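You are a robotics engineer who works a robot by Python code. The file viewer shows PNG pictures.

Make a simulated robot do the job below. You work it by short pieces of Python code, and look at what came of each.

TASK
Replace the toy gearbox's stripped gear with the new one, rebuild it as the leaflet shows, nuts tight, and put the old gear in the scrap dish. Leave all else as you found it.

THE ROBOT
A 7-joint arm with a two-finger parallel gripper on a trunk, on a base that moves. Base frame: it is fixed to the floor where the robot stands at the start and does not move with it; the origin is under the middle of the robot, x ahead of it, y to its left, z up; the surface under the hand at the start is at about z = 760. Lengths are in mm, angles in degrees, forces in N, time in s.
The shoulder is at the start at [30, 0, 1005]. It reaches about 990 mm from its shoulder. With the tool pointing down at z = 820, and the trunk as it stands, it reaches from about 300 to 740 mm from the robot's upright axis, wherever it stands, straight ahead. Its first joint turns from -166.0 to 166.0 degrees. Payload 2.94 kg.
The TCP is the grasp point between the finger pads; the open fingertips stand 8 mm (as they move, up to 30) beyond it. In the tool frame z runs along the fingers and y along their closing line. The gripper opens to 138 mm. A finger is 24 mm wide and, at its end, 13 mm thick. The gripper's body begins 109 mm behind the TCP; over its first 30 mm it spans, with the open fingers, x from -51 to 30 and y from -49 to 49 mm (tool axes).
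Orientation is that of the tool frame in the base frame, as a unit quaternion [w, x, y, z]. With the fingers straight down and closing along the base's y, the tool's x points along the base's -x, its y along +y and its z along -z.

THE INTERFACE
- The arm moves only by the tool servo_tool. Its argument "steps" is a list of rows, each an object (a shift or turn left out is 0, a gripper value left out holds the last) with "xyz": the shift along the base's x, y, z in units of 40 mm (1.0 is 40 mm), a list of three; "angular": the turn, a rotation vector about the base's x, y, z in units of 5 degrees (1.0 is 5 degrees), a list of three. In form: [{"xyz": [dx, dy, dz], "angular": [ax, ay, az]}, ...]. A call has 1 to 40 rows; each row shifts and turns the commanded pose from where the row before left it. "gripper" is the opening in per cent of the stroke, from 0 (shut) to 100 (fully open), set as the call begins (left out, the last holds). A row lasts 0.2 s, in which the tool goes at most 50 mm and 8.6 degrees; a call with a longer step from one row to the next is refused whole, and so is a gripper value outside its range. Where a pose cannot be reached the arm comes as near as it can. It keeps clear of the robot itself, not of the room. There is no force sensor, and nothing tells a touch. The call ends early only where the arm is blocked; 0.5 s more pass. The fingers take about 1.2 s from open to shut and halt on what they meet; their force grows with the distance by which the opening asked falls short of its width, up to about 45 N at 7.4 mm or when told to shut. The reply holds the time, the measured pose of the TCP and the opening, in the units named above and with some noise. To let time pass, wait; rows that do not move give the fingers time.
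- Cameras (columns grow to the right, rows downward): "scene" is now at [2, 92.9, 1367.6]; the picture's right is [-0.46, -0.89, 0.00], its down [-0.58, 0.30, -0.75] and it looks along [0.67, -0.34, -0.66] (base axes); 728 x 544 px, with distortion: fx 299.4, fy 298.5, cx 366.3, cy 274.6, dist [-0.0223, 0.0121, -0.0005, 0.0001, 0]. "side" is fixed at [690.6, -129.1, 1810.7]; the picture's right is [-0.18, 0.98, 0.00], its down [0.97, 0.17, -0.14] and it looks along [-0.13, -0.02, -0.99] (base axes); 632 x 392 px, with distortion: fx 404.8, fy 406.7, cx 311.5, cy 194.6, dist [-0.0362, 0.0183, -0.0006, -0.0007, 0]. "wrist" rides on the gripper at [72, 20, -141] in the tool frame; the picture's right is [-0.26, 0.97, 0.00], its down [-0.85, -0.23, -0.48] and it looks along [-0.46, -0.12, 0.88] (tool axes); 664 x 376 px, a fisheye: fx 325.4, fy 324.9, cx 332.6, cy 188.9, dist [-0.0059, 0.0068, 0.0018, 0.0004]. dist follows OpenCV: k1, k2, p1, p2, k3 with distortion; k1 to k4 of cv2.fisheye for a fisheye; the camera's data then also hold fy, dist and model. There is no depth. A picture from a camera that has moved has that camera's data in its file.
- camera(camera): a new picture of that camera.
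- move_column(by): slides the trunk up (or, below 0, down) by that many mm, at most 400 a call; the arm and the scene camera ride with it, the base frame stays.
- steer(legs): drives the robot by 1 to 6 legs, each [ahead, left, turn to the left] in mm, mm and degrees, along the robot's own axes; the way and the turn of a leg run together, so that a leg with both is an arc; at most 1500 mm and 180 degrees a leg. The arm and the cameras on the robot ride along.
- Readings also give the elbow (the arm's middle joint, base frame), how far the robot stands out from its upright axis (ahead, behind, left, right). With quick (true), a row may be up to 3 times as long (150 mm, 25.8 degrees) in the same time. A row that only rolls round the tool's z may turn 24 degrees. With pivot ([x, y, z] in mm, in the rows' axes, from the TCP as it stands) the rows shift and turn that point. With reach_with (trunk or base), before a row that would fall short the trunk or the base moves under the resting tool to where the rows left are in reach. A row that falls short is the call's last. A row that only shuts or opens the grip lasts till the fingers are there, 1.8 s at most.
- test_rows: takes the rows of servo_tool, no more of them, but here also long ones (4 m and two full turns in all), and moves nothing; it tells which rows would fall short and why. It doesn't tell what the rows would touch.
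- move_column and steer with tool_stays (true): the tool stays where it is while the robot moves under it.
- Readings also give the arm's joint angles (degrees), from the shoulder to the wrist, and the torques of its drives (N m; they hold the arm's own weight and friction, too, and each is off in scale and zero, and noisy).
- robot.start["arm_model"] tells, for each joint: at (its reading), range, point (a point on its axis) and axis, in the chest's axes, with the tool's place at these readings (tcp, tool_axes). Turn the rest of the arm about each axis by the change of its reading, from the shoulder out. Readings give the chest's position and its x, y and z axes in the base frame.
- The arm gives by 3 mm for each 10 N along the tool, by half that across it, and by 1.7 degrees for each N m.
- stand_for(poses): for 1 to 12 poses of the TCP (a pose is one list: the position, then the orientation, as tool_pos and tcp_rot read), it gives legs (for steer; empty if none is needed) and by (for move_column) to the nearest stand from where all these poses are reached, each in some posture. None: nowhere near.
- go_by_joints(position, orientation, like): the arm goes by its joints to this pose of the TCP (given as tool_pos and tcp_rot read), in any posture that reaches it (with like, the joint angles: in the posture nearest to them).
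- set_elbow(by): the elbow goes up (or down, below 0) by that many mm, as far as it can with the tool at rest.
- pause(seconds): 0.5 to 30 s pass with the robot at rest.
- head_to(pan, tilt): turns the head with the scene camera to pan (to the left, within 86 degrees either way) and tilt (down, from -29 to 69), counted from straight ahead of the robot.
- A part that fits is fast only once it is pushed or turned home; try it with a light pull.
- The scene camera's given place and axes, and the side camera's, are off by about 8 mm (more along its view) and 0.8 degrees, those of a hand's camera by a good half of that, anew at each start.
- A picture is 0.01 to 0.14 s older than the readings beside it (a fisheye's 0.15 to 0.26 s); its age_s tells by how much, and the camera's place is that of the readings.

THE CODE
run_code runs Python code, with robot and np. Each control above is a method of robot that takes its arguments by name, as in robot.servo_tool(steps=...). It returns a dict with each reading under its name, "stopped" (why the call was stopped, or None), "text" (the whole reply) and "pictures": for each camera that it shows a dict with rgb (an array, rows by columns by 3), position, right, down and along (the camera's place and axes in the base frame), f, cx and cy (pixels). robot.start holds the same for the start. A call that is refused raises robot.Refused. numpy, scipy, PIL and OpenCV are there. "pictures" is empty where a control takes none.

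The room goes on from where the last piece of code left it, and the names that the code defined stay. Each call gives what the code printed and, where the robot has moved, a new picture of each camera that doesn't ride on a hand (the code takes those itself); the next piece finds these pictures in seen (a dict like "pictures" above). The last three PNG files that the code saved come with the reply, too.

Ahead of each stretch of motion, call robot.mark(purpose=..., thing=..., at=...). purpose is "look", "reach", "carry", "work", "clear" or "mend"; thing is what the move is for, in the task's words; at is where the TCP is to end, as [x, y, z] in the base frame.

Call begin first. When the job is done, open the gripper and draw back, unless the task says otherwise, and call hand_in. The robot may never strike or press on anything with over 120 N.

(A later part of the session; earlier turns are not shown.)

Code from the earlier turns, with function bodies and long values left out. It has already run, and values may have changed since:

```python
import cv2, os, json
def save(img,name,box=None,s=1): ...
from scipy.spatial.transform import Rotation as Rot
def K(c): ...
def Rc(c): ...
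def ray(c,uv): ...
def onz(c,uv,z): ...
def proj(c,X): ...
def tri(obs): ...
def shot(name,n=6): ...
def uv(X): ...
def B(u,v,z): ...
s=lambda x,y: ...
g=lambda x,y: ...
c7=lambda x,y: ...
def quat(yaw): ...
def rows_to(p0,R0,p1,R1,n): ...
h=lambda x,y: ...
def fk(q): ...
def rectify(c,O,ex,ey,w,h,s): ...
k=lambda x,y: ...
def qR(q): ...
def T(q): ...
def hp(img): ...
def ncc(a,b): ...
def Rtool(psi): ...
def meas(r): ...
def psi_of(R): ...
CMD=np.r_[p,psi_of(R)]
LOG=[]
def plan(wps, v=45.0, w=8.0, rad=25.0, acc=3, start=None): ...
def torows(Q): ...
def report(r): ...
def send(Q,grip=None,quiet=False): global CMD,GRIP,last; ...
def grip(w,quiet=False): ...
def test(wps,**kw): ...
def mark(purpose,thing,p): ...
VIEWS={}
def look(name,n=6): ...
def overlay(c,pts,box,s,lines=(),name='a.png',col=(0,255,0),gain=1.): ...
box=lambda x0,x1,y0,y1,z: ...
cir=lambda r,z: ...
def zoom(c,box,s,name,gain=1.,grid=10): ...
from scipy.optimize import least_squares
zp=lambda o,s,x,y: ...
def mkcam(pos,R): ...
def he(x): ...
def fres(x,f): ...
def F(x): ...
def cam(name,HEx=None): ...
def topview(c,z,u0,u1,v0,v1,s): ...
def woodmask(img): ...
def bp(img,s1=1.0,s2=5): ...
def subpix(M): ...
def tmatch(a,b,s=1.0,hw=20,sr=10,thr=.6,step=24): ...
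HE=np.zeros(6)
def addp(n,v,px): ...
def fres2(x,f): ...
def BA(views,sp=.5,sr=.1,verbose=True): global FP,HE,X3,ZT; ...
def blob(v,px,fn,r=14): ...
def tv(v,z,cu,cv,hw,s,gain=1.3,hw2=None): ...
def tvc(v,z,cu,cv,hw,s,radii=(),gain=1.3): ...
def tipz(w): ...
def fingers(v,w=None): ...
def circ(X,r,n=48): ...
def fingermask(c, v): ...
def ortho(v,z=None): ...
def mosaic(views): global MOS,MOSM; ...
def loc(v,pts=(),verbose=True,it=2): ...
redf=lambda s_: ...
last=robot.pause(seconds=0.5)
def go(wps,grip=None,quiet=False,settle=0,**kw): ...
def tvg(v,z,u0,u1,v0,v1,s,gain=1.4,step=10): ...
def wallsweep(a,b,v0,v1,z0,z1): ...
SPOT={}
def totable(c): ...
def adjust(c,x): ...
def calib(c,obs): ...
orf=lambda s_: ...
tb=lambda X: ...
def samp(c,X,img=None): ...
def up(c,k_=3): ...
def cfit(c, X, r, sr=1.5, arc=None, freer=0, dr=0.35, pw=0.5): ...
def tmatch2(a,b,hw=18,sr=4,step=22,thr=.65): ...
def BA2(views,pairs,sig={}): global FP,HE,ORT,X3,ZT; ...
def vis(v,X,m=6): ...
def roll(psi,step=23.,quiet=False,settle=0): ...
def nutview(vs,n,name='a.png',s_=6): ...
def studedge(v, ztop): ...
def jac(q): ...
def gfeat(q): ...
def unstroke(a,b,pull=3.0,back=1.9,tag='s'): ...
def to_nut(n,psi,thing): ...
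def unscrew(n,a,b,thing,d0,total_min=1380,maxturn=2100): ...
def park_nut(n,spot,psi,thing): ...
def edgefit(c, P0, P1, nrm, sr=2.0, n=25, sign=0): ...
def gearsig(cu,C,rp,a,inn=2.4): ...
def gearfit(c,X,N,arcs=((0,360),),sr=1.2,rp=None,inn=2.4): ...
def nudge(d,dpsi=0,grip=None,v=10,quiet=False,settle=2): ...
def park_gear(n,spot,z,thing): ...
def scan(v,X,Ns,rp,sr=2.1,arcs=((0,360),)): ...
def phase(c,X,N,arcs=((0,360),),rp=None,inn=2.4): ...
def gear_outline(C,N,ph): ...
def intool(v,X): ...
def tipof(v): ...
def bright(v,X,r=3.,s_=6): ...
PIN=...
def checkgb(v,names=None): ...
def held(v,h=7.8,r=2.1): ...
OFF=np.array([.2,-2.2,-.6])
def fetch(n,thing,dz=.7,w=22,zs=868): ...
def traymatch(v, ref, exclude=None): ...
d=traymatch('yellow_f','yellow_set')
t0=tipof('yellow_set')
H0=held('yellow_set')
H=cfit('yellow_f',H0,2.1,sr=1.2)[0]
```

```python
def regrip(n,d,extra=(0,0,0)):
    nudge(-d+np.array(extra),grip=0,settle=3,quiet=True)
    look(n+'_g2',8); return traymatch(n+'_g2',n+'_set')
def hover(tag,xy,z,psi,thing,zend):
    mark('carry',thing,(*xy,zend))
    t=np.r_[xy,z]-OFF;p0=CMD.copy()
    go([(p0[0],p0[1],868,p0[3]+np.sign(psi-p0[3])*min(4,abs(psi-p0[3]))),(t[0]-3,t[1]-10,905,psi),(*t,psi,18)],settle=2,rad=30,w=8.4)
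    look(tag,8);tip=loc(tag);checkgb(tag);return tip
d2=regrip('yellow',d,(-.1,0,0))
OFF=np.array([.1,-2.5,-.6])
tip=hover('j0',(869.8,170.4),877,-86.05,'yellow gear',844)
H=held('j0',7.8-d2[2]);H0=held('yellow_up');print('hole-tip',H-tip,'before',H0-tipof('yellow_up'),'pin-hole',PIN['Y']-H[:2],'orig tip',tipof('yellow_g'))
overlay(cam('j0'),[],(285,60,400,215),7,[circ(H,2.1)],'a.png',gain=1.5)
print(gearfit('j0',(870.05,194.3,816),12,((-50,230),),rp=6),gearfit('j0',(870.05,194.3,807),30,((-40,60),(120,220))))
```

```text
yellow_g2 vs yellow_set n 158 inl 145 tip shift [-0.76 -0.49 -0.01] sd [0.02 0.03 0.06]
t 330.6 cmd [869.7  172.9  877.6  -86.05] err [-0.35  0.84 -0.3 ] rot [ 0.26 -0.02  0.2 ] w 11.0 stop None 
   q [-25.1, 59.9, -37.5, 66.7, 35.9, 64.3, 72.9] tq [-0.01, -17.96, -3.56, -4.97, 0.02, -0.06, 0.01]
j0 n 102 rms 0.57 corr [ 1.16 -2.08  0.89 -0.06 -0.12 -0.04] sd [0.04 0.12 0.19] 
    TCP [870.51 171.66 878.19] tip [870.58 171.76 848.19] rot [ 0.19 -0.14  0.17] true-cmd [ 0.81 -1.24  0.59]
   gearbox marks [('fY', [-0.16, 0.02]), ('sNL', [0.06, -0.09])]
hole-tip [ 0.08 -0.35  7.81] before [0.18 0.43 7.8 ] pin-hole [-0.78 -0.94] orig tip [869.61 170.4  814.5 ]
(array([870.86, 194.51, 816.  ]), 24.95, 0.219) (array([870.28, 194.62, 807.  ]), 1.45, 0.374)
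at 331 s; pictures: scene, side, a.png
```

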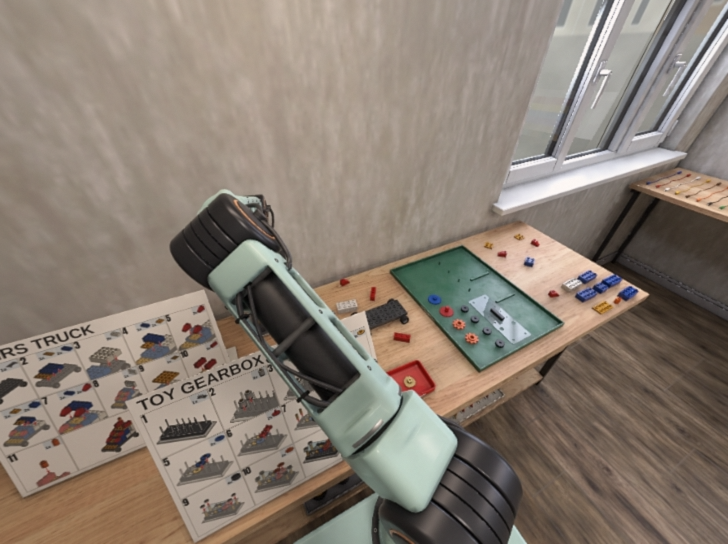

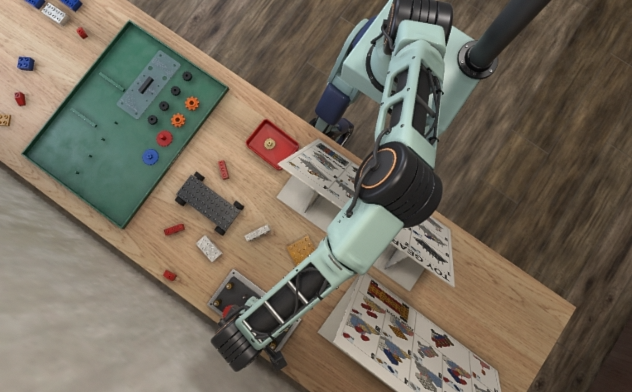

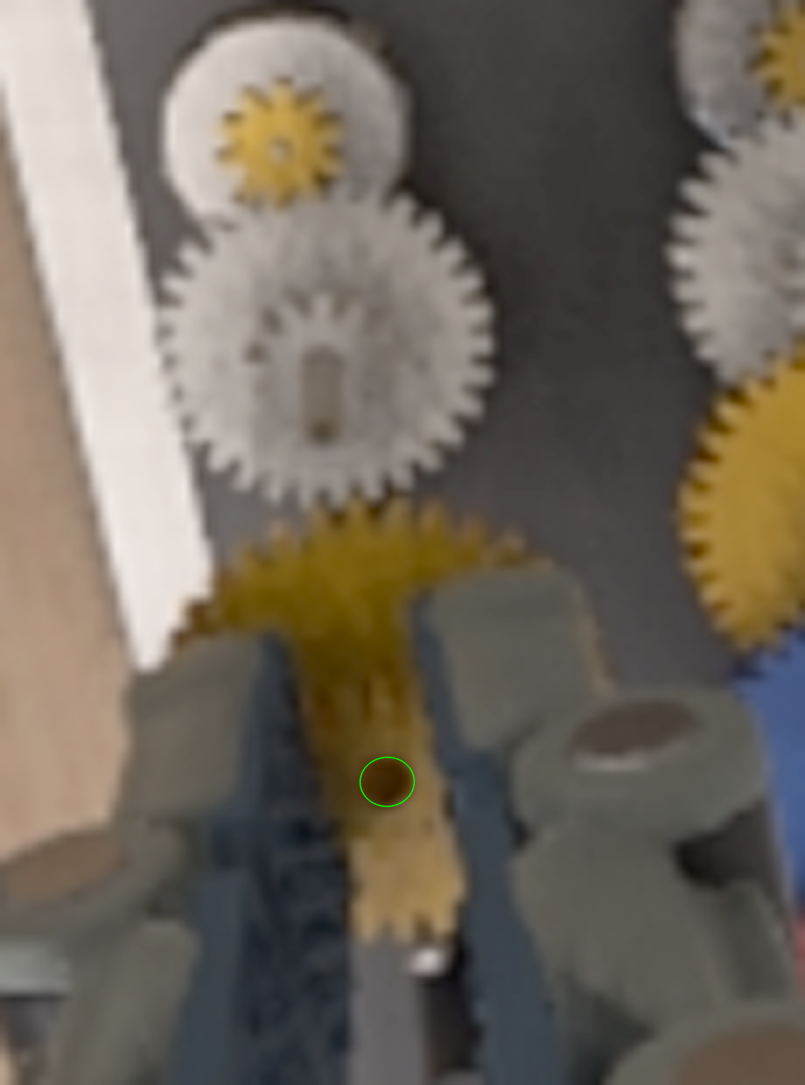

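```python
def lower_on(tag,d,z_in,tip,dpsi=0):
    go([(CMD[0]+d[0],CMD[1]+d[1],CMD[2]-2.5,CMD[3]+dpsi,5),(CMD[0]+d[0],CMD[1]+d[1],CMD[2]-(tip[2]-z_in),CMD[3]+dpsi,4)],settle=2)
    look(tag,8);t=loc(tag);checkgb(tag);return t
mark('work','yellow gear',(869.9,170.5,843))
tip=lower_on('j1',(-.78,-1.14),835,tip,-.05)
zoom(VIEWS['j1'],(295,100,385,205),7,'a.png',1.5)
```

```text
t 331.9 cmd [868.92 171.76 864.41 -86.1 ] err [ 1.65 -1.54 -0.21] rot [ 0.26 -0.02  0.25] w 11.0 stop None 
   q [-24.8, 60.8, -36.9, 67.3, 36.3, 62.9, 72.4] tq [0.31, -17.77, -3.76, -4.62, -0.18, 0.22, 0.04]
j1 n 99 rms 0.45 corr [-1.1  -0.09  0.64  0.03 -0.17 -0.05] sd [0.04 0.12 0.18] 
    TCP [869.47 170.13 864.84] tip [869.57 170.28 834.84] rot [ 0.28 -0.19  0.21] true-cmd [ 0.55 -1.63  0.43]
   gearbox marks [('fW', [0.02, -0.15]), ('fB', [-0.14, 0.06]), ('sNL', [0.07, 0.11])]
at 332 s; pictures: scene, side, a.png
```

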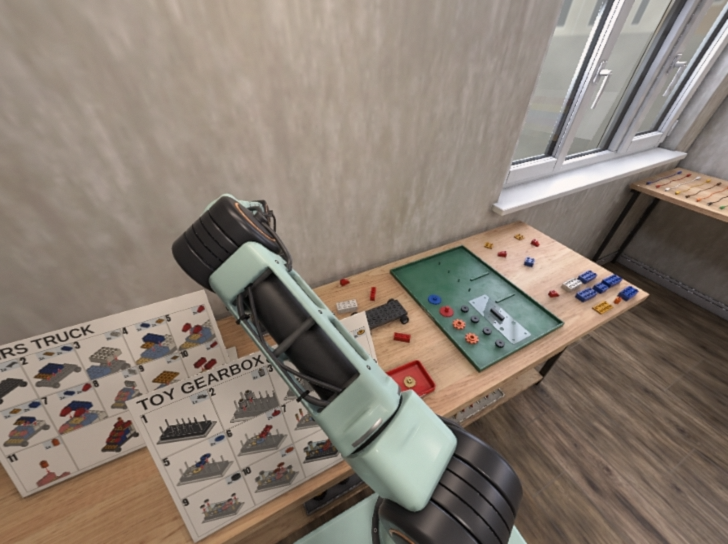

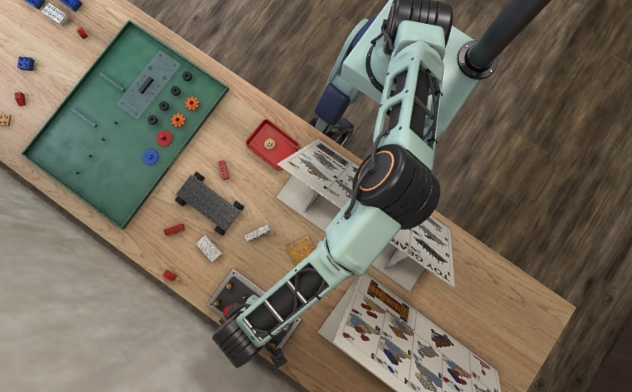

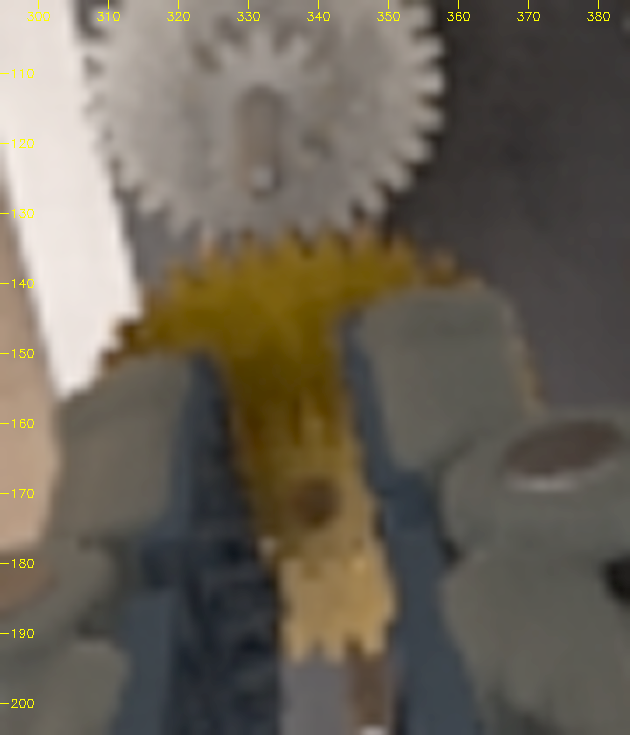

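```python
def seat(tag,tip,zt,d=(0,0)):
    dz=tip[2]-zt
    go([(CMD[0]+d[0],CMD[1]+d[1],CMD[2]-max(dz-9,dz*.3),CMD[3],8),(CMD[0]+d[0],CMD[1]+d[1],CMD[2]-dz,CMD[3],3.5)],settle=2)
    look(tag,8);t=loc(tag);checkgb(tag);return t
tip=seat('j2',tip,812.0,(.15,0))
save(np.hstack([zoom(VIEWS[v],(295,100,385,205),7,None,1.6) for v in('yellow_g','j2')]),'a.png')
```

```text
t 333.4 cmd [869.07 171.76 841.57 -86.1 ] err [-0.57  0.03  1.53] rot [ 0.26 -0.02  0.25] w 11.0 stop None 
   q [-25.1, 63.2, -37.7, 67.2, 38.6, 61.6, 71.3] tq [0.22, -16.42, -3.29, -4.38, 0.0, -0.05, 0.06]
j2 n 97 rms 0.53 corr [ 1.02 -1.6  -0.33  0.03 -0.11 -0.04] sd [0.04 0.13 0.17] 
    TCP [869.53 170.19 842.77] tip [869.59 170.34 812.77] rot [ 0.29 -0.13  0.21] true-cmd [ 0.46 -1.57  1.2 ]
   gearbox marks [('fW', [0.11, -0.09]), ('fY', [-0.08, 0.14]), ('fB', [-0.29, 0.27]), ('sNL', [0.09, -0.07])]
at 333 s; pictures: scene, side, a.png
```

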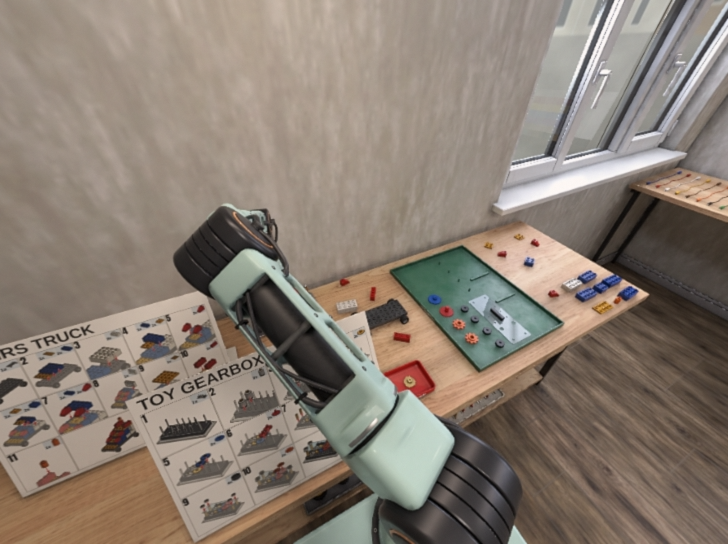

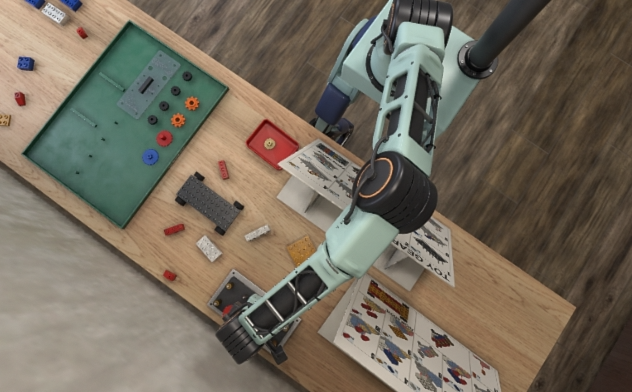

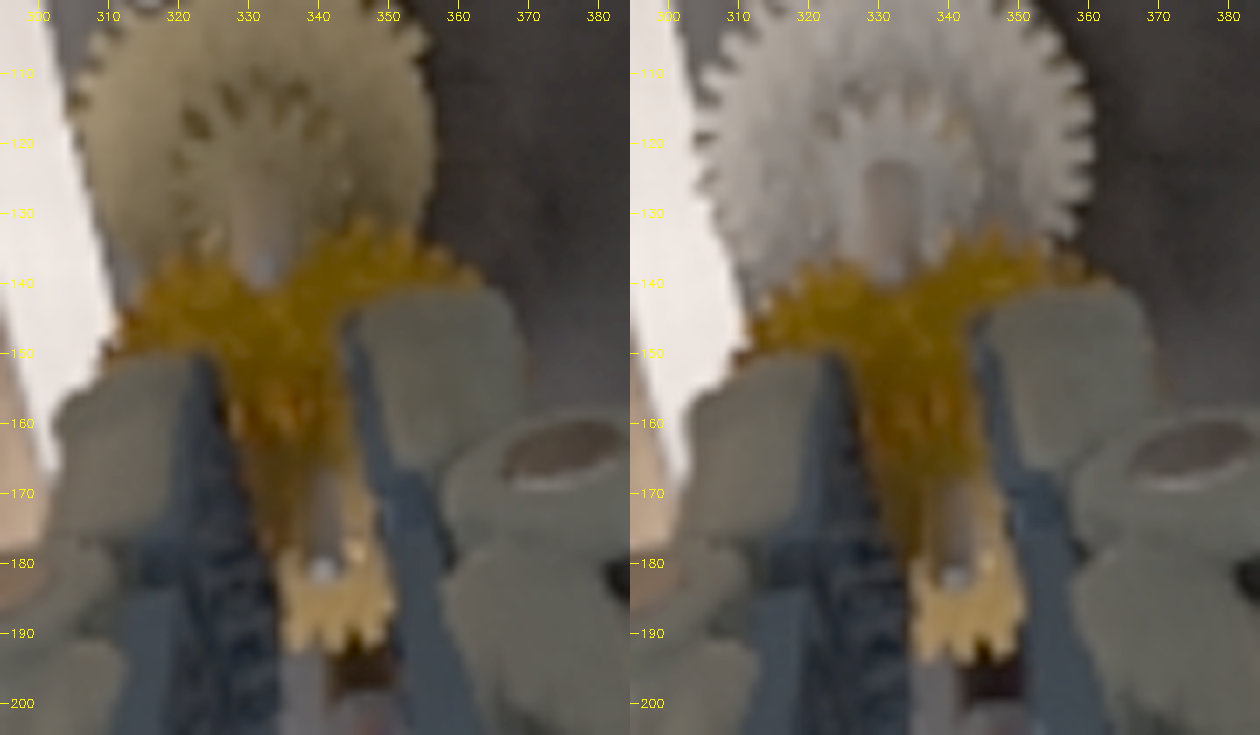

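```python
def regrip(n,d,extra=(0,0,0),tol=.35):
    e=-d+np.array(extra)
    if np.linalg.norm(e*[1,1,.5])>tol: nudge(e,settle=0,quiet=True)
    grip(0,quiet=True)
    look(n+'_g2',8); return traymatch(n+'_g2',n+'_set')
mark('clear','yellow gear',(869.9,170.5,880))
nudge([0,0,.9],grip=22,settle=1,quiet=True)
fetch('blue','blue gear',dz=1.5)
d=traymatch('blue_f','blue_set')
t0=tipof('blue_set');H0=held('blue_set',7.2);H=cfit('blue_f',H0,2.1,sr=1.2)[0];print('hole then',H0-t0,'moved',H-H0,'now',H-tipof('blue_f'))
save(np.hstack([zoom(VIEWS[v],(285,110,395,210),6,None,1.4) for v in('blue_set','blue_f')]),'a.png')
```

```text
t 338.5 cmd [ 735.  -305.   799.8  -86. ] err [-0.78 -0.16 -1.5 ] rot [-0.1   0.06  0.22] w 21.6 stop None 
   q [22.8, 68.4, -35.3, 62.9, 38.6, 59.5, 26.6] tq [-0.12, -18.73, -3.53, -4.58, -0.01, -0.08, 0.01]
blue_f vs blue_set n 95 inl 92 tip shift [-2.18  1.25 -0.98] sd [0.06 0.04 0.07]
hole then [0.02 0.17 7.2 ] moved [-0.27  0.07  0.  ] now [ 1.93 -1.01  8.18]
at 339 s; pictures: scene, side, a.png
```

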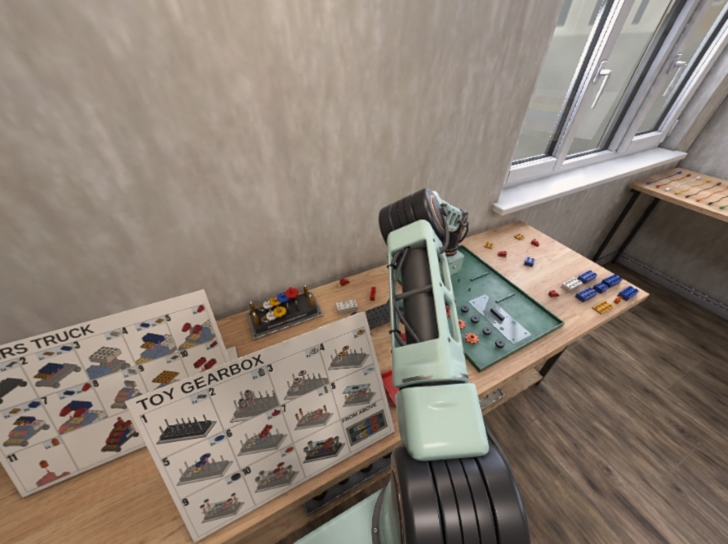

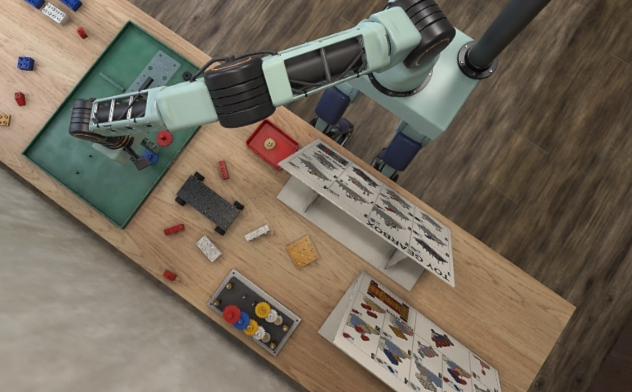

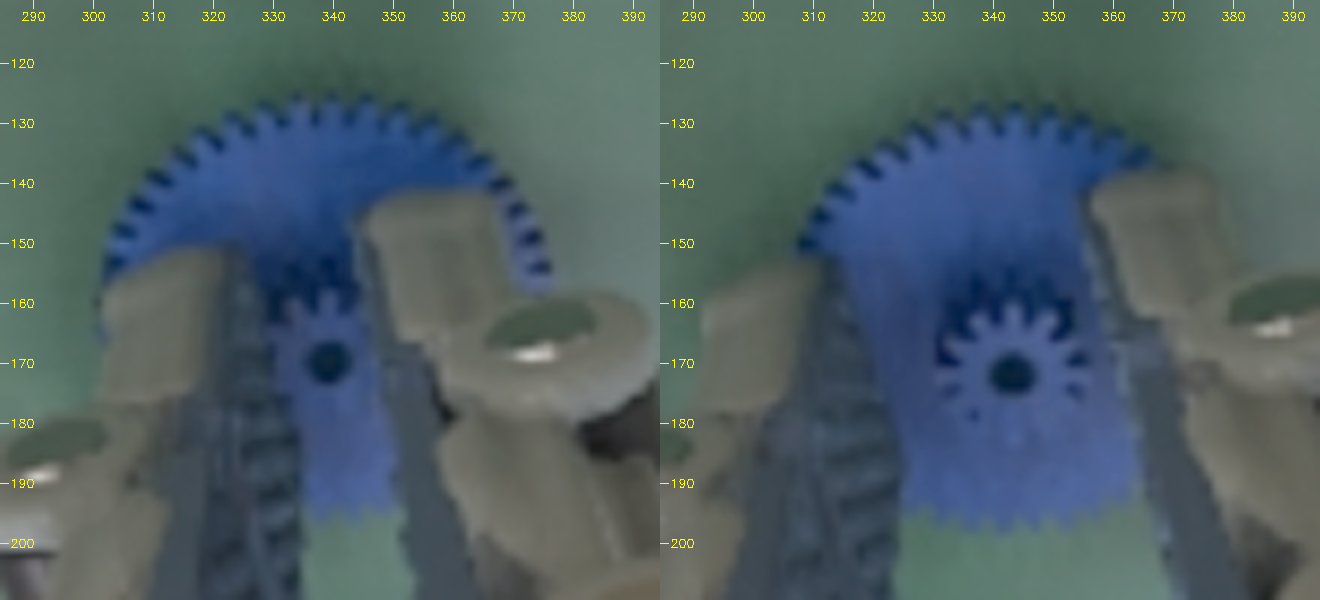

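```python
d2=regrip('blue',d,(-.25,.07,0)); print('w',last['gripper_width'])
print('held in tray', held('blue_g2',7.2-d2[2])-tipof('blue_g2'))
if 11<last['gripper_width']<16:
    tip=hover('k0',PIN['B'],877,-86.05,'blue gear',850)
    H=held('k0',7.2-d2[2]); print('H',H,'H-tip',H-tip,'need',PIN['B']-H[:2])
    save(np.hstack([zoom(VIEWS[v],(280,100,400,210),5,None,1.5) for v in('blue_up','k0')]),'a.png')
    save(VIEWS['k0']['rgb'],'b.png')
```

```text
blue_g2 vs blue_set n 99 inl 98 tip shift [-0.52  0.49 -0.93] sd [0.05 0.04 0.07]
w 10.9
held in tray [ 0.09 -0.33  8.13]
at 340 s; pictures: scene, side
```

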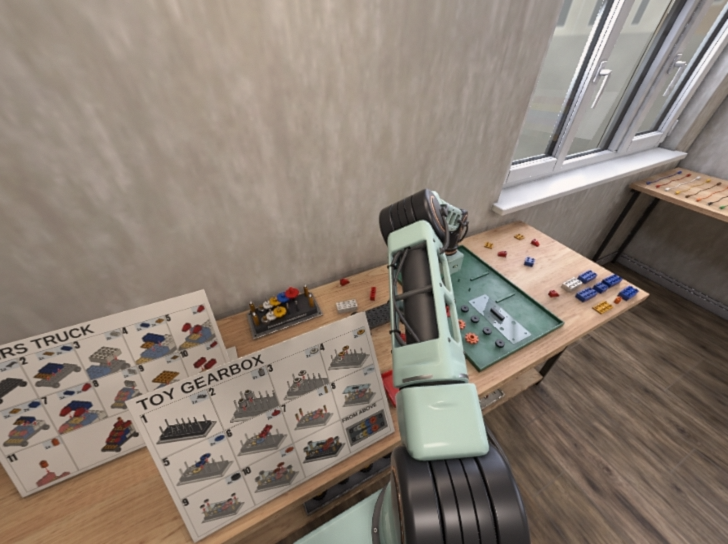

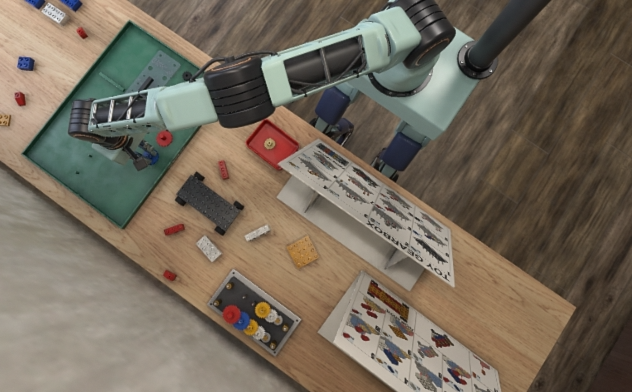

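```python
print([(v,VIEWS[v]['w']) for v in VIEWS if v.startswith(('blue','yellow','red'))])
save(np.hstack([zoom(VIEWS[v],(280,100,400,210),5,None,1.5) for v in('blue_set','blue_g2')]),'a.png')
```

```text
[('red_g', 12.1), ('red_up', 12.1), ('red_set', 12.1), ('blue_g', 10.7), ('blue_up', 10.7), ('blue_set', 10.7), ('yellow_g', 10.5), ('yellow_up', 10.5), ('yellow_set', 10.5), ('yellow_f', 21.8), ('yellow_g2', 11.0), ('blue_f', 21.6), ('blue_g2', 10.9)]
at 340 s; pictures: a.png
```

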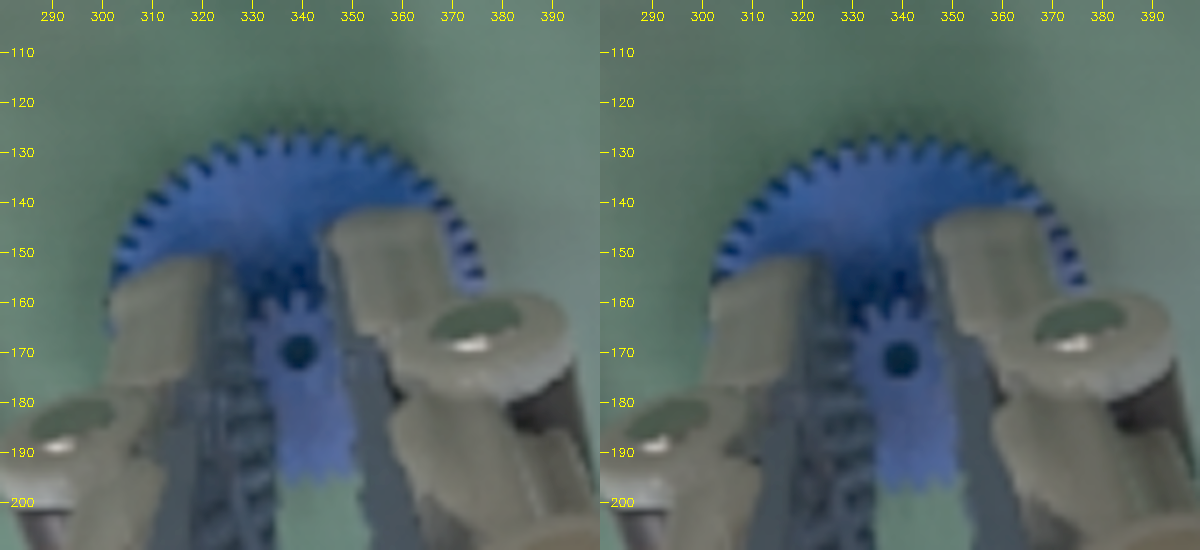

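```python
tip=hover('k0',PIN['B'],877,-86.05,'blue gear',850)
H=held('k0',7.2-d2[2]); print('H',H,'H-tip',H-tip,'need',PIN['B']-H[:2])
save(np.hstack([zoom(VIEWS[v],(280,100,400,210),5,None,1.5) for v in('blue_up','k0')]),'a.png')
save(VIEWS['k0']['rgb'],'b.png')
```

```text
t 343.5 cmd [869.58 146.15 877.6  -86.05] err [-2.27 -1.13 -2.2 ] rot [-0.04  0.16  0.27] w 10.9 stop None 
   q [-23.3, 59.8, -38.2, 67.8, 36.5, 64.0, 69.9] tq [0.61, -17.41, -3.64, -5.16, 0.0, 0.02, 0.07]
k0 n 93 rms 0.52 corr [ 1.3  -0.68  1.14  0.06 -0.17 -0.08] sd [0.04 0.11 0.18] 
    TCP [868.6  144.34 876.54] tip [868.61 144.35 846.54] rot [ 0.01 -0.02  0.19] true-cmd [-0.98 -1.81 -1.06]
   gearbox marks [('pY', [-0.69, 0.17]), ('fY', [-0.04, 0.03]), ('fB', [-0.18, 0.08])]
H [868.65 144.   854.68] H-tip [ 0.04 -0.35  8.13] need [ 1.03 -0.35]
at 344 s; pictures: scene, side, a.png, b.png
```

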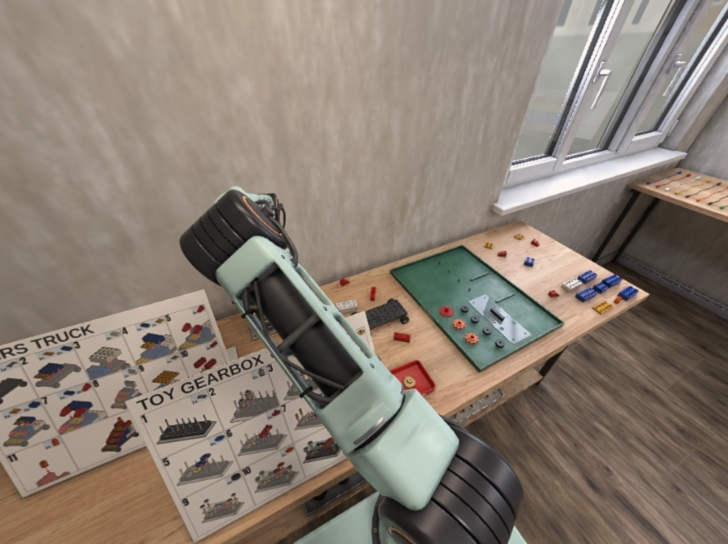

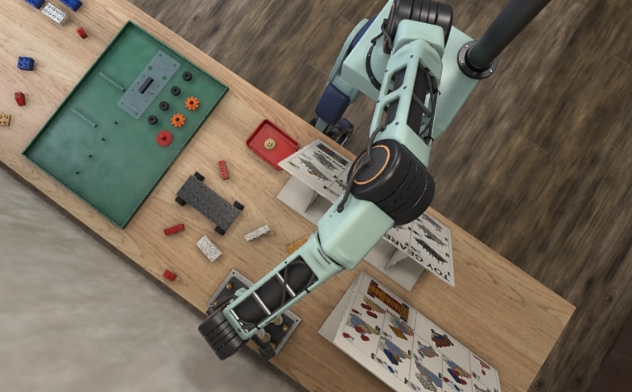

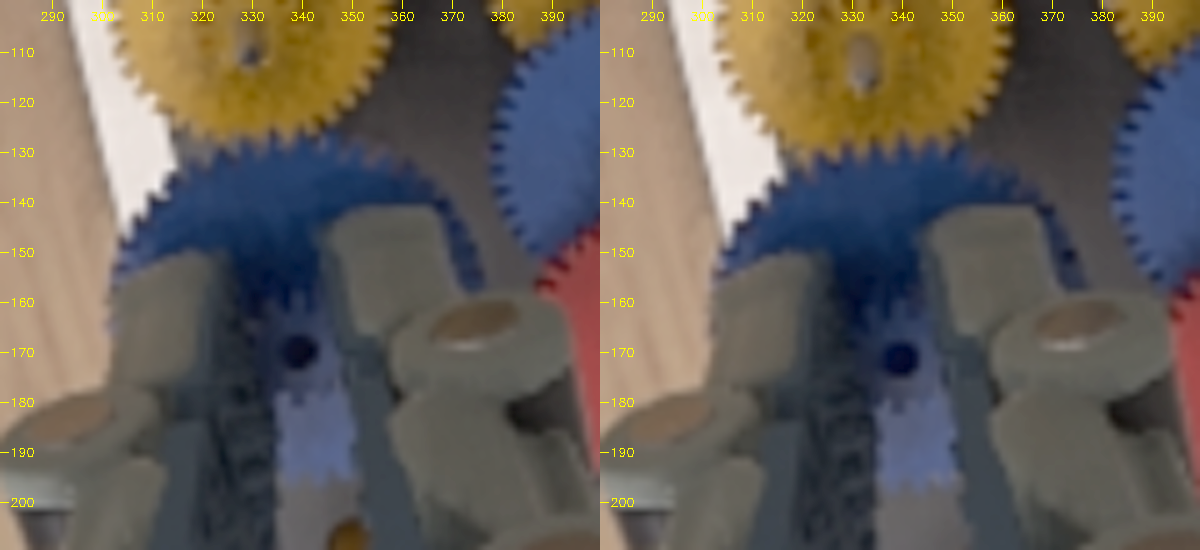

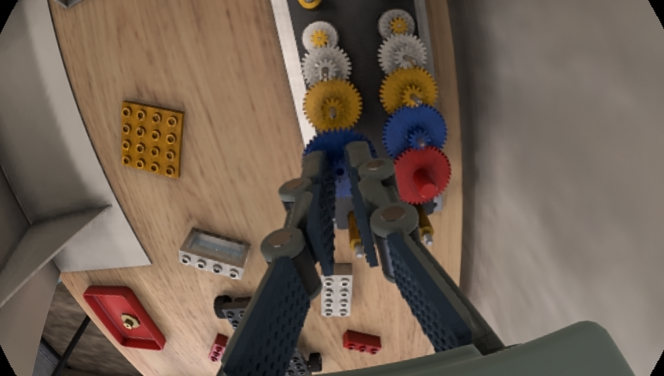

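```python
tip=lower_on('k1',PIN['B']-H[:2],836,tip)
H=held('k1',7.2-d2[2]); print('H',H,'H-tip',H-tip,'need',PIN['B']-H[:2])
save(np.hstack([zoom(VIEWS[v],(280,100,400,210),5,None,1.5) for v in('k0','k1')]),'a.png')
```

```text
t 344.7 cmd [870.61 145.8  867.06 -86.05] err [-0.15 -1.61 -1.96] rot [0.06 0.1  0.27] w 10.9 stop None 
   q [-22.9, 60.7, -37.7, 67.7, 36.8, 63.1, 69.7] tq [-0.02, -17.12, -4.2, -4.98, -0.2, -0.14, 0.12]
k1 n 94 rms 0.46 corr [-0.72 -0.69  0.51  0.08 -0.14 -0.07] sd [0.04 0.1  0.17] 
    TCP [869.75 143.49 865.61] tip [869.77 143.57 835.61] rot [ 0.14 -0.04  0.2 ] true-cmd [-0.86 -2.31 -1.44]
   gearbox marks [('fY', [0.07, -0.11]), ('fB', [-0.3, -0.01])]
H [869.85 143.19 843.75] H-tip [ 0.08 -0.37  8.13] need [-0.17  0.46]
at 345 s; pictures: scene, side, a.png
```

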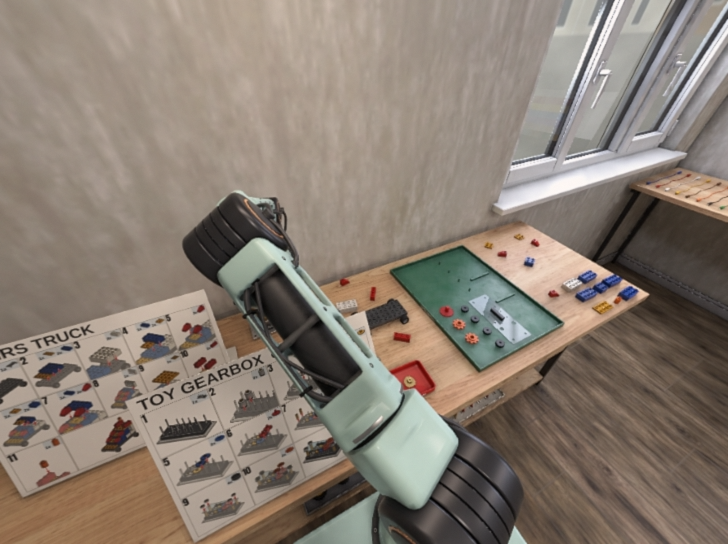

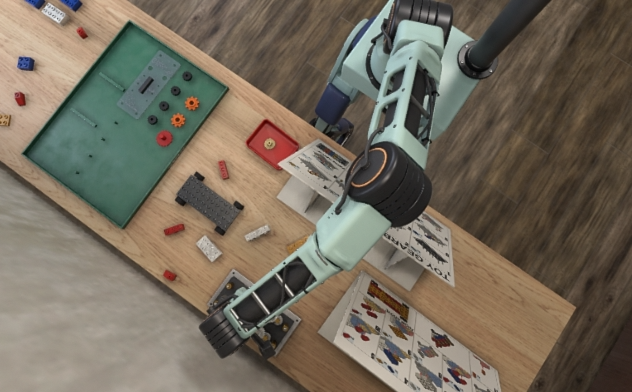

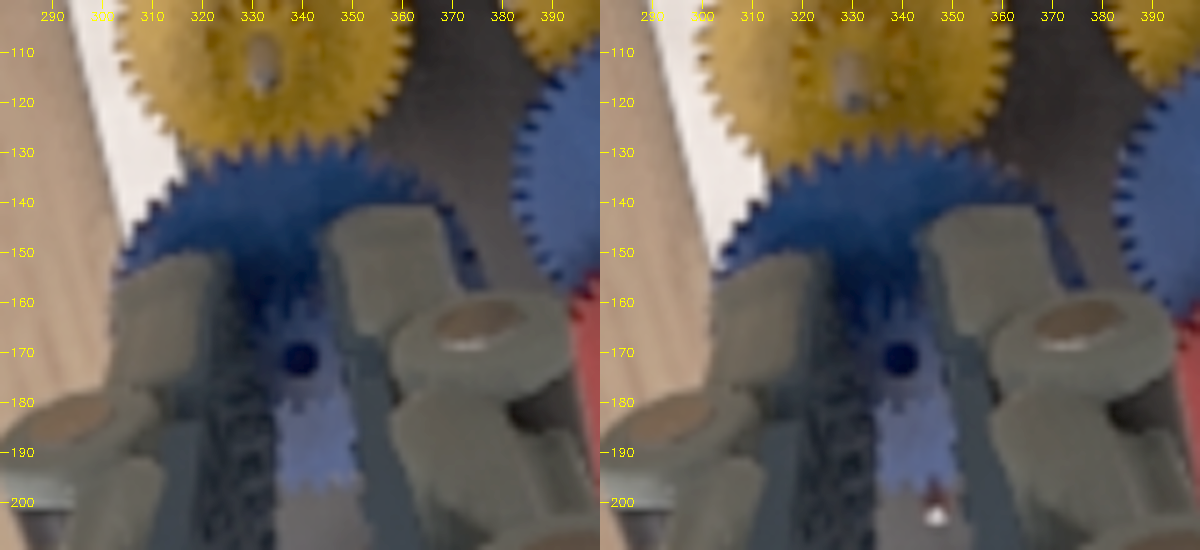

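```python
tip=seat('k2',tip,819.9+d2[2]-.7,(-.1,.35))
H=held('k2',7.2-d2[2]); print('H',H,'H-tip',H-tip,'need',PIN['B']-H[:2])
save(np.hstack([zoom(VIEWS[v],(280,100,400,210),5,None,1.5) for v in('blue_g','k2')]),'a.png')
```

```text
t 346.0 cmd [870.51 146.15 849.71 -86.05] err [-2.04 -1.24 -1.71] rot [-0.04  0.16  0.27] w 10.9 stop None 
   q [-22.7, 62.2, -37.1, 67.5, 37.2, 61.8, 69.7] tq [-0.45, -18.02, -3.36, -5.22, 0.2, -0.19, 0.06]
k2 n 93 rms 0.50 corr [ 1.58 -0.75  1.15  0.03 -0.13 -0.1 ] sd [0.03 0.1  0.17] 
    TCP [870.04 144.15 849.15] tip [870.03 144.15 819.15] rot [-0.01  0.03  0.17] true-cmd [-0.47 -2.   -0.56]
   gearbox marks [('pY', [-0.01, -0.08]), ('fY', [-0.0, 0.05]), ('fB', [-0.06, 0.1])]
H [869.84 142.86 827.28] H-tip [-0.18 -1.29  8.13] need [-0.16  0.79]
at 346 s; pictures: scene, side, a.png
```

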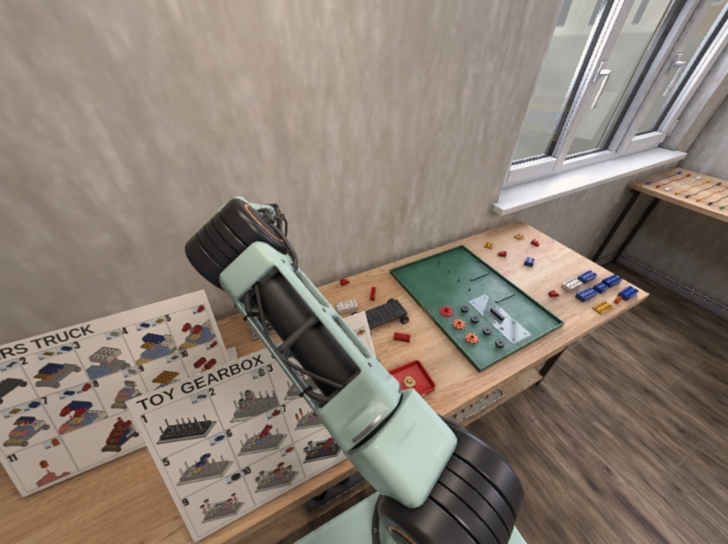

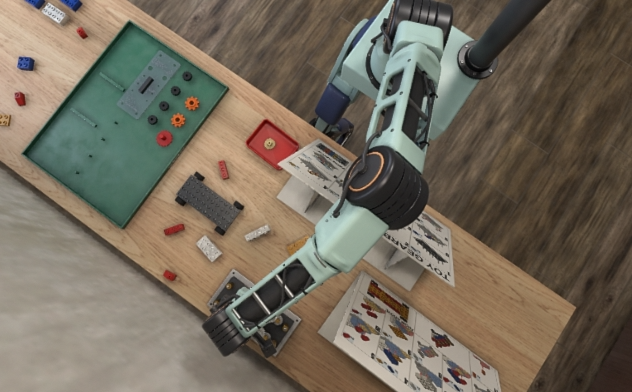

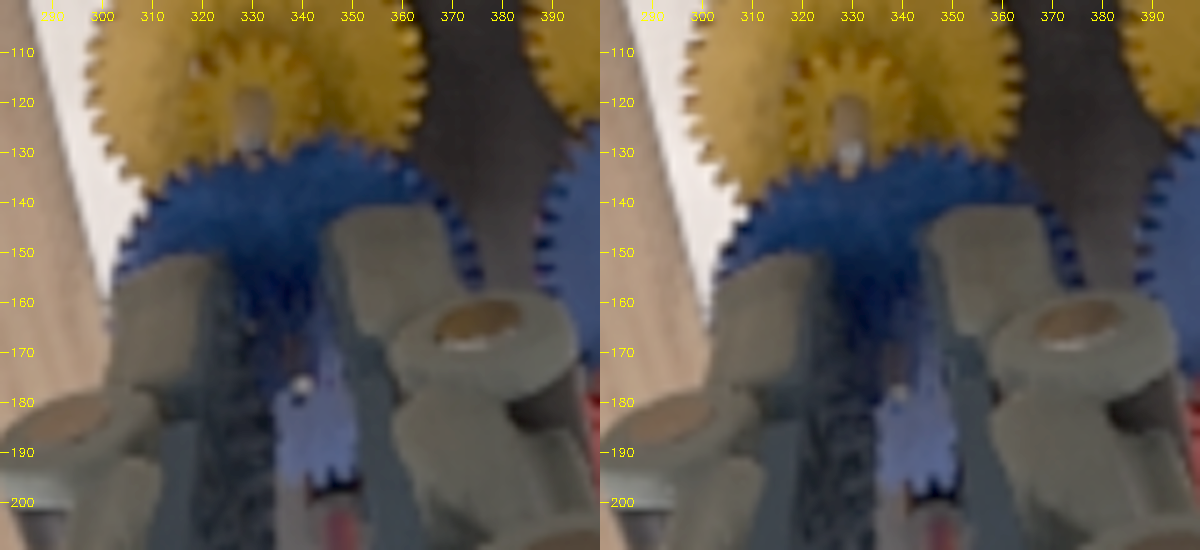

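```python
mark('clear','blue gear',(870,146,880))
nudge([0,0,.5],grip=22,settle=1,quiet=True)
look('k3',8);loc('k3');checkgb('k3')
fetch('red','red gear',1.5)
d=traymatch('red_f','red_set')
save(np.hstack([zoom(VIEWS[v],(280,100,400,210),5,None,1.5) for v in('red_set','red_f')]),'a.png')
save(zoom(VIEWS['k3'],(260,60,460,230),4,None,1.5),'b.png')
```

```text
k3 n 87 rms 0.54 corr [ 1.63 -0.67  1.12  0.05 -0.12 -0.09] sd [0.04 0.11 0.18] 
    TCP [870.14 144.37 849.12] tip [870.12 144.38 819.12] rot [0.01 0.03 0.18] true-cmd [-0.37 -1.78 -1.09]
   gearbox marks [('pY', [0.1, -0.01]), ('pB', [0.07, -0.26]), ('pR', [0.02, 0.09]), ('fW', [0.09, -0.27]), ('fY', [0.04, 0.0]), ('fB', [-0.2, 0.12]), ('sNR', [0.04, 0.2])]
t 351.1 cmd [ 675.  -305.   805.8  -90. ] err [-0.75 -1.47 -1.6 ] rot [-0.16 -0.04  0.09] w 21.9 stop None 
   q [22.7, 62.0, -35.8, 77.5, 40.2, 53.2, 22.1] tq [-0.17, -17.29, -3.82, -4.38, -0.01, -0.09, 0.02]
red_f vs red_set n 63 inl 61 tip shift [-0.35  0.51 -3.03] sd [0.08 0.05 0.11]
at 351 s; pictures: scene, side, a.png, b.png
```

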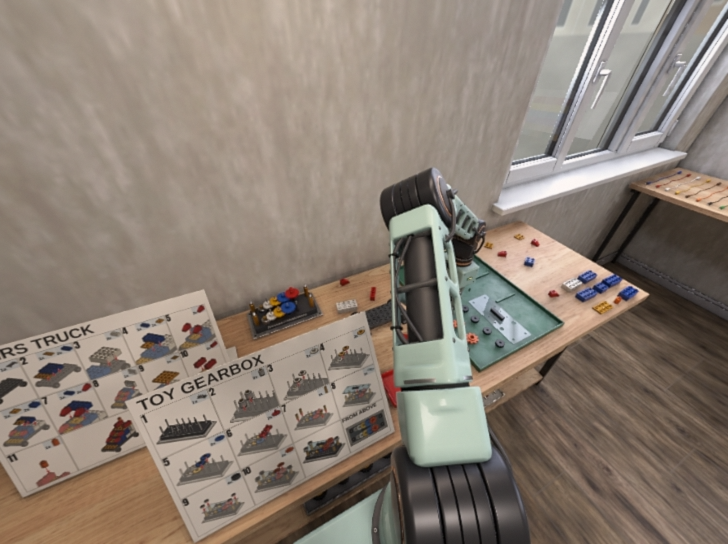

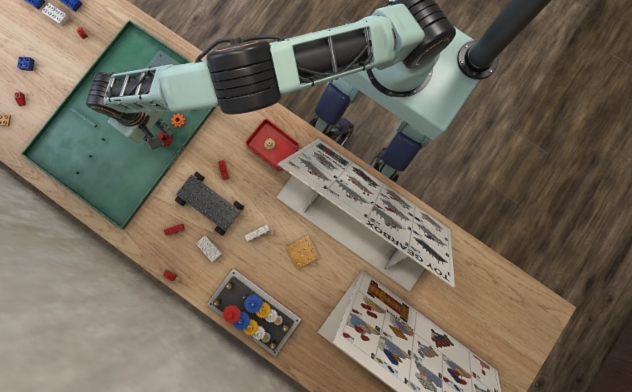

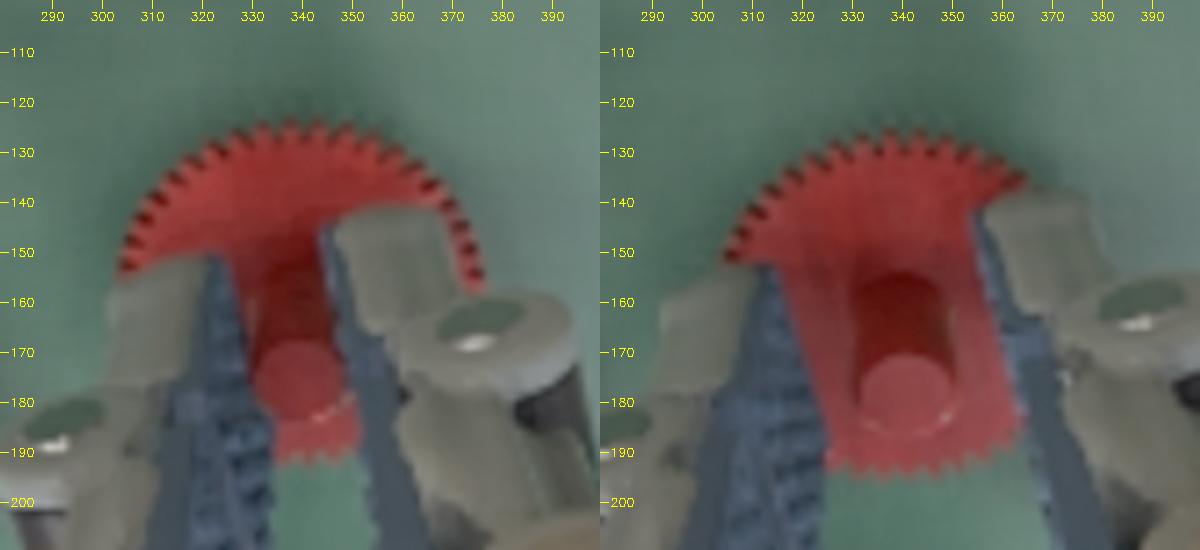

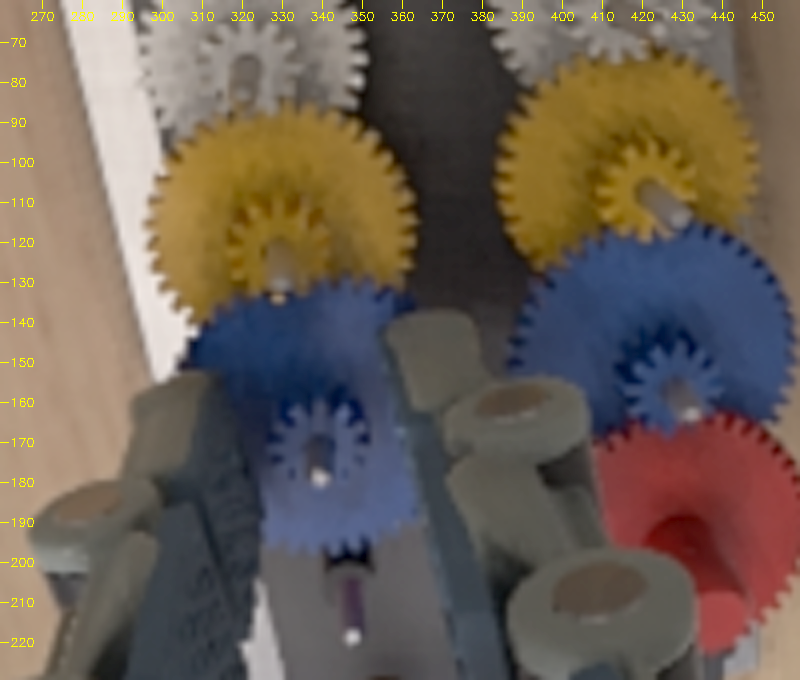

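```python
for v,h in (('red_g',12.24),('red_up',12.24),('red_set',12.24),('red_f',12.24-d[2])):
    t=tipof(v);Y,r=cfit(v,t+[0,-.8,h],6.,sr=1.8,freer=.6);print(v,Y-t,r)
print([ (k,x['joint torques']) for k,x in LOG if abs(k[0]-675)<.1 and abs(k[1]+305)<.1])
```

```text
red_g [-0.23 -0.96 12.24] 4.867864144995364
red_up [-0.41 -0.74 12.24] 4.753576873469813
red_set [-0.39 -0.04 12.24] 5.2749921342001596
red_f [ 0.23 -1.54 15.27] 5.0705831949393865
[(array([ 675., -305.,  832.,  -90.]), [0.11, -16.97, -3.65, -4.59, -0.03, -0.03, 0.11]), (array([ 675. , -305. ,  804.3,  -90. ]), [0.68, -15.17, -2.88, -4.38, 0.14, -0.17, 0.01]), (array([ 675. , -305. ,  805.3,  -90. ]), [0.34, -17.43, -3.67, -4.44, -0.03, -0.03, 0.03]), (array([ 675. , -305. ,  805.8,  -90. ]), [-0.17, -17.29, -3.82, -4.38, -0.01, -0.09, 0.02])]
at 351 s; pictures: none, as the robot has not moved
```

```python
print(SPOT['red'],meas(last)[0],VIEWS['red_set']['q'],VIEWS['red_f']['q'])
for N in (40,42):
  for v,h in (('red_up',-7),('red_set',-7),('red_f',-7-d[2]),('red_f',-7)):
    t=tipof(v);Y,ph,s=gearfit(v,t+[0,-.8,h],N,arcs=((30,150),(250,275)),sr=2.4);print(N,v,h,Y-t,ph,s)
```

```text
{'cmd': array([ 675. , -305. ,  804.3,  -90. ]), 'p': array([ 675.38, -305.82,  806.3 ])} [ 674.25 -306.47  804.2 ] [22.8, 61.8, -35.5, 76.9, 39.0, 53.8, 23.1] [22.7, 62.0, -35.8, 77.5, 40.2, 53.2, 22.1]
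40 red_up -7 [-0.78 -0.53 -7.  ] 0.84 0.102
40 red_set -7 [ 0.48  0.53 -7.  ] 6.23 0.181
40 red_f -3.9716238132024273 [ 0.21 -0.07 -3.97] 5.68 0.192
40 red_f -7 [-0.02 -1.28 -7.  ] 5.81 0.199
42 red_up -7 [ 0.49  0.52 -7.  ] 0.5 0.11
42 red_set -7 [ 0.29 -0.61 -7.  ] 1.07 0.183
42 red_f -3.9716238132024273 [ 0.01 -1.23 -3.97] 0.61 0.169
42 red_f -7 [-0.16 -2.33 -7.  ] 0.89 0.189
at 351 s; pictures: none, as the robot has not moved
```

```python
d2=regrip('red',np.array([-.1,1.2,-2.0])); print('w',last['gripper_width'])
if 11<last['gripper_width']<13.2:
    tip=hover('r0',PIN['R'],882,-90.1,'red gear',862)
    for v,dz in (('red_up',0),('red_set',0),('red_g2',d2[2]),('r0',d2[2])):
        t=tipof(v);Y,r=cfit(v,t+[0,-.5,12.24-dz],5.,sr=1.5,freer=.3);Y2,ph,s=gearfit(v,t+[0,-.5,-7-dz],42,arcs=((30,150),(255,272)),sr=1.5);print(v,Y-t,r,Y2-t,ph,s)
    save(np.hstack([zoom(VIEWS[v],(280,100,400,210),5,None,1.5) for v in('red_up','r0')]),'a.png')
    save(VIEWS['r0']['rgb'],'b.png')
```

```text
red_g2 vs red_set n 72 inl 70 tip shift [-0.97 -0.42 -0.72] sd [0.06 0.05 0.08]
w 12.1
t 356.1 cmd [869.4  119.25 882.6  -90.1 ] err [ 0.43 -0.46 -1.4 ] rot [ 0.19 -0.12  0.19] w 12.1 stop None 
   q [-21.6, 59.4, -39.7, 68.3, 37.7, 64.6, 70.8] tq [0.2, -17.45, -3.84, -4.95, -0.02, -0.05, 0.04]
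r0 n 92 rms 0.54 corr [-0.92 -1.34  0.76 -0.03 -0.09 -0.05] sd [0.05 0.11 0.18] 
    TCP [868.92 117.46 881.96] tip [869.03 117.54 851.96] rot [ 0.17 -0.22  0.13] true-cmd [-0.48 -1.79 -0.64]
   gearbox marks [('pW', [-0.13, -0.13]), ('pY', [0.08, -0.08]), ('fY', [-0.02, -0.12]), ('fB', [-0.07, -0.23])]
red_up [-0.4  -0.74 12.24] 4.7521154165595 [ 0.53  0.5  -7.  ] 0.6 0.116
red_set [-0.36 -0.68 12.24] 4.693579244930754 [ 0.28 -0.62 -7.  ] 1.05 0.191
red_g2 [ 0.01 -0.09 12.96] 4.654211050881571 [ 0.04 -0.14 -6.28] 1.27 0.177
r0 [-0.15 -0.37 12.96] 4.771021691911138 [ 0.25  0.85 -6.28] 1.02 0.1
at 356 s; pictures: scene, side, a.png, b.png
```

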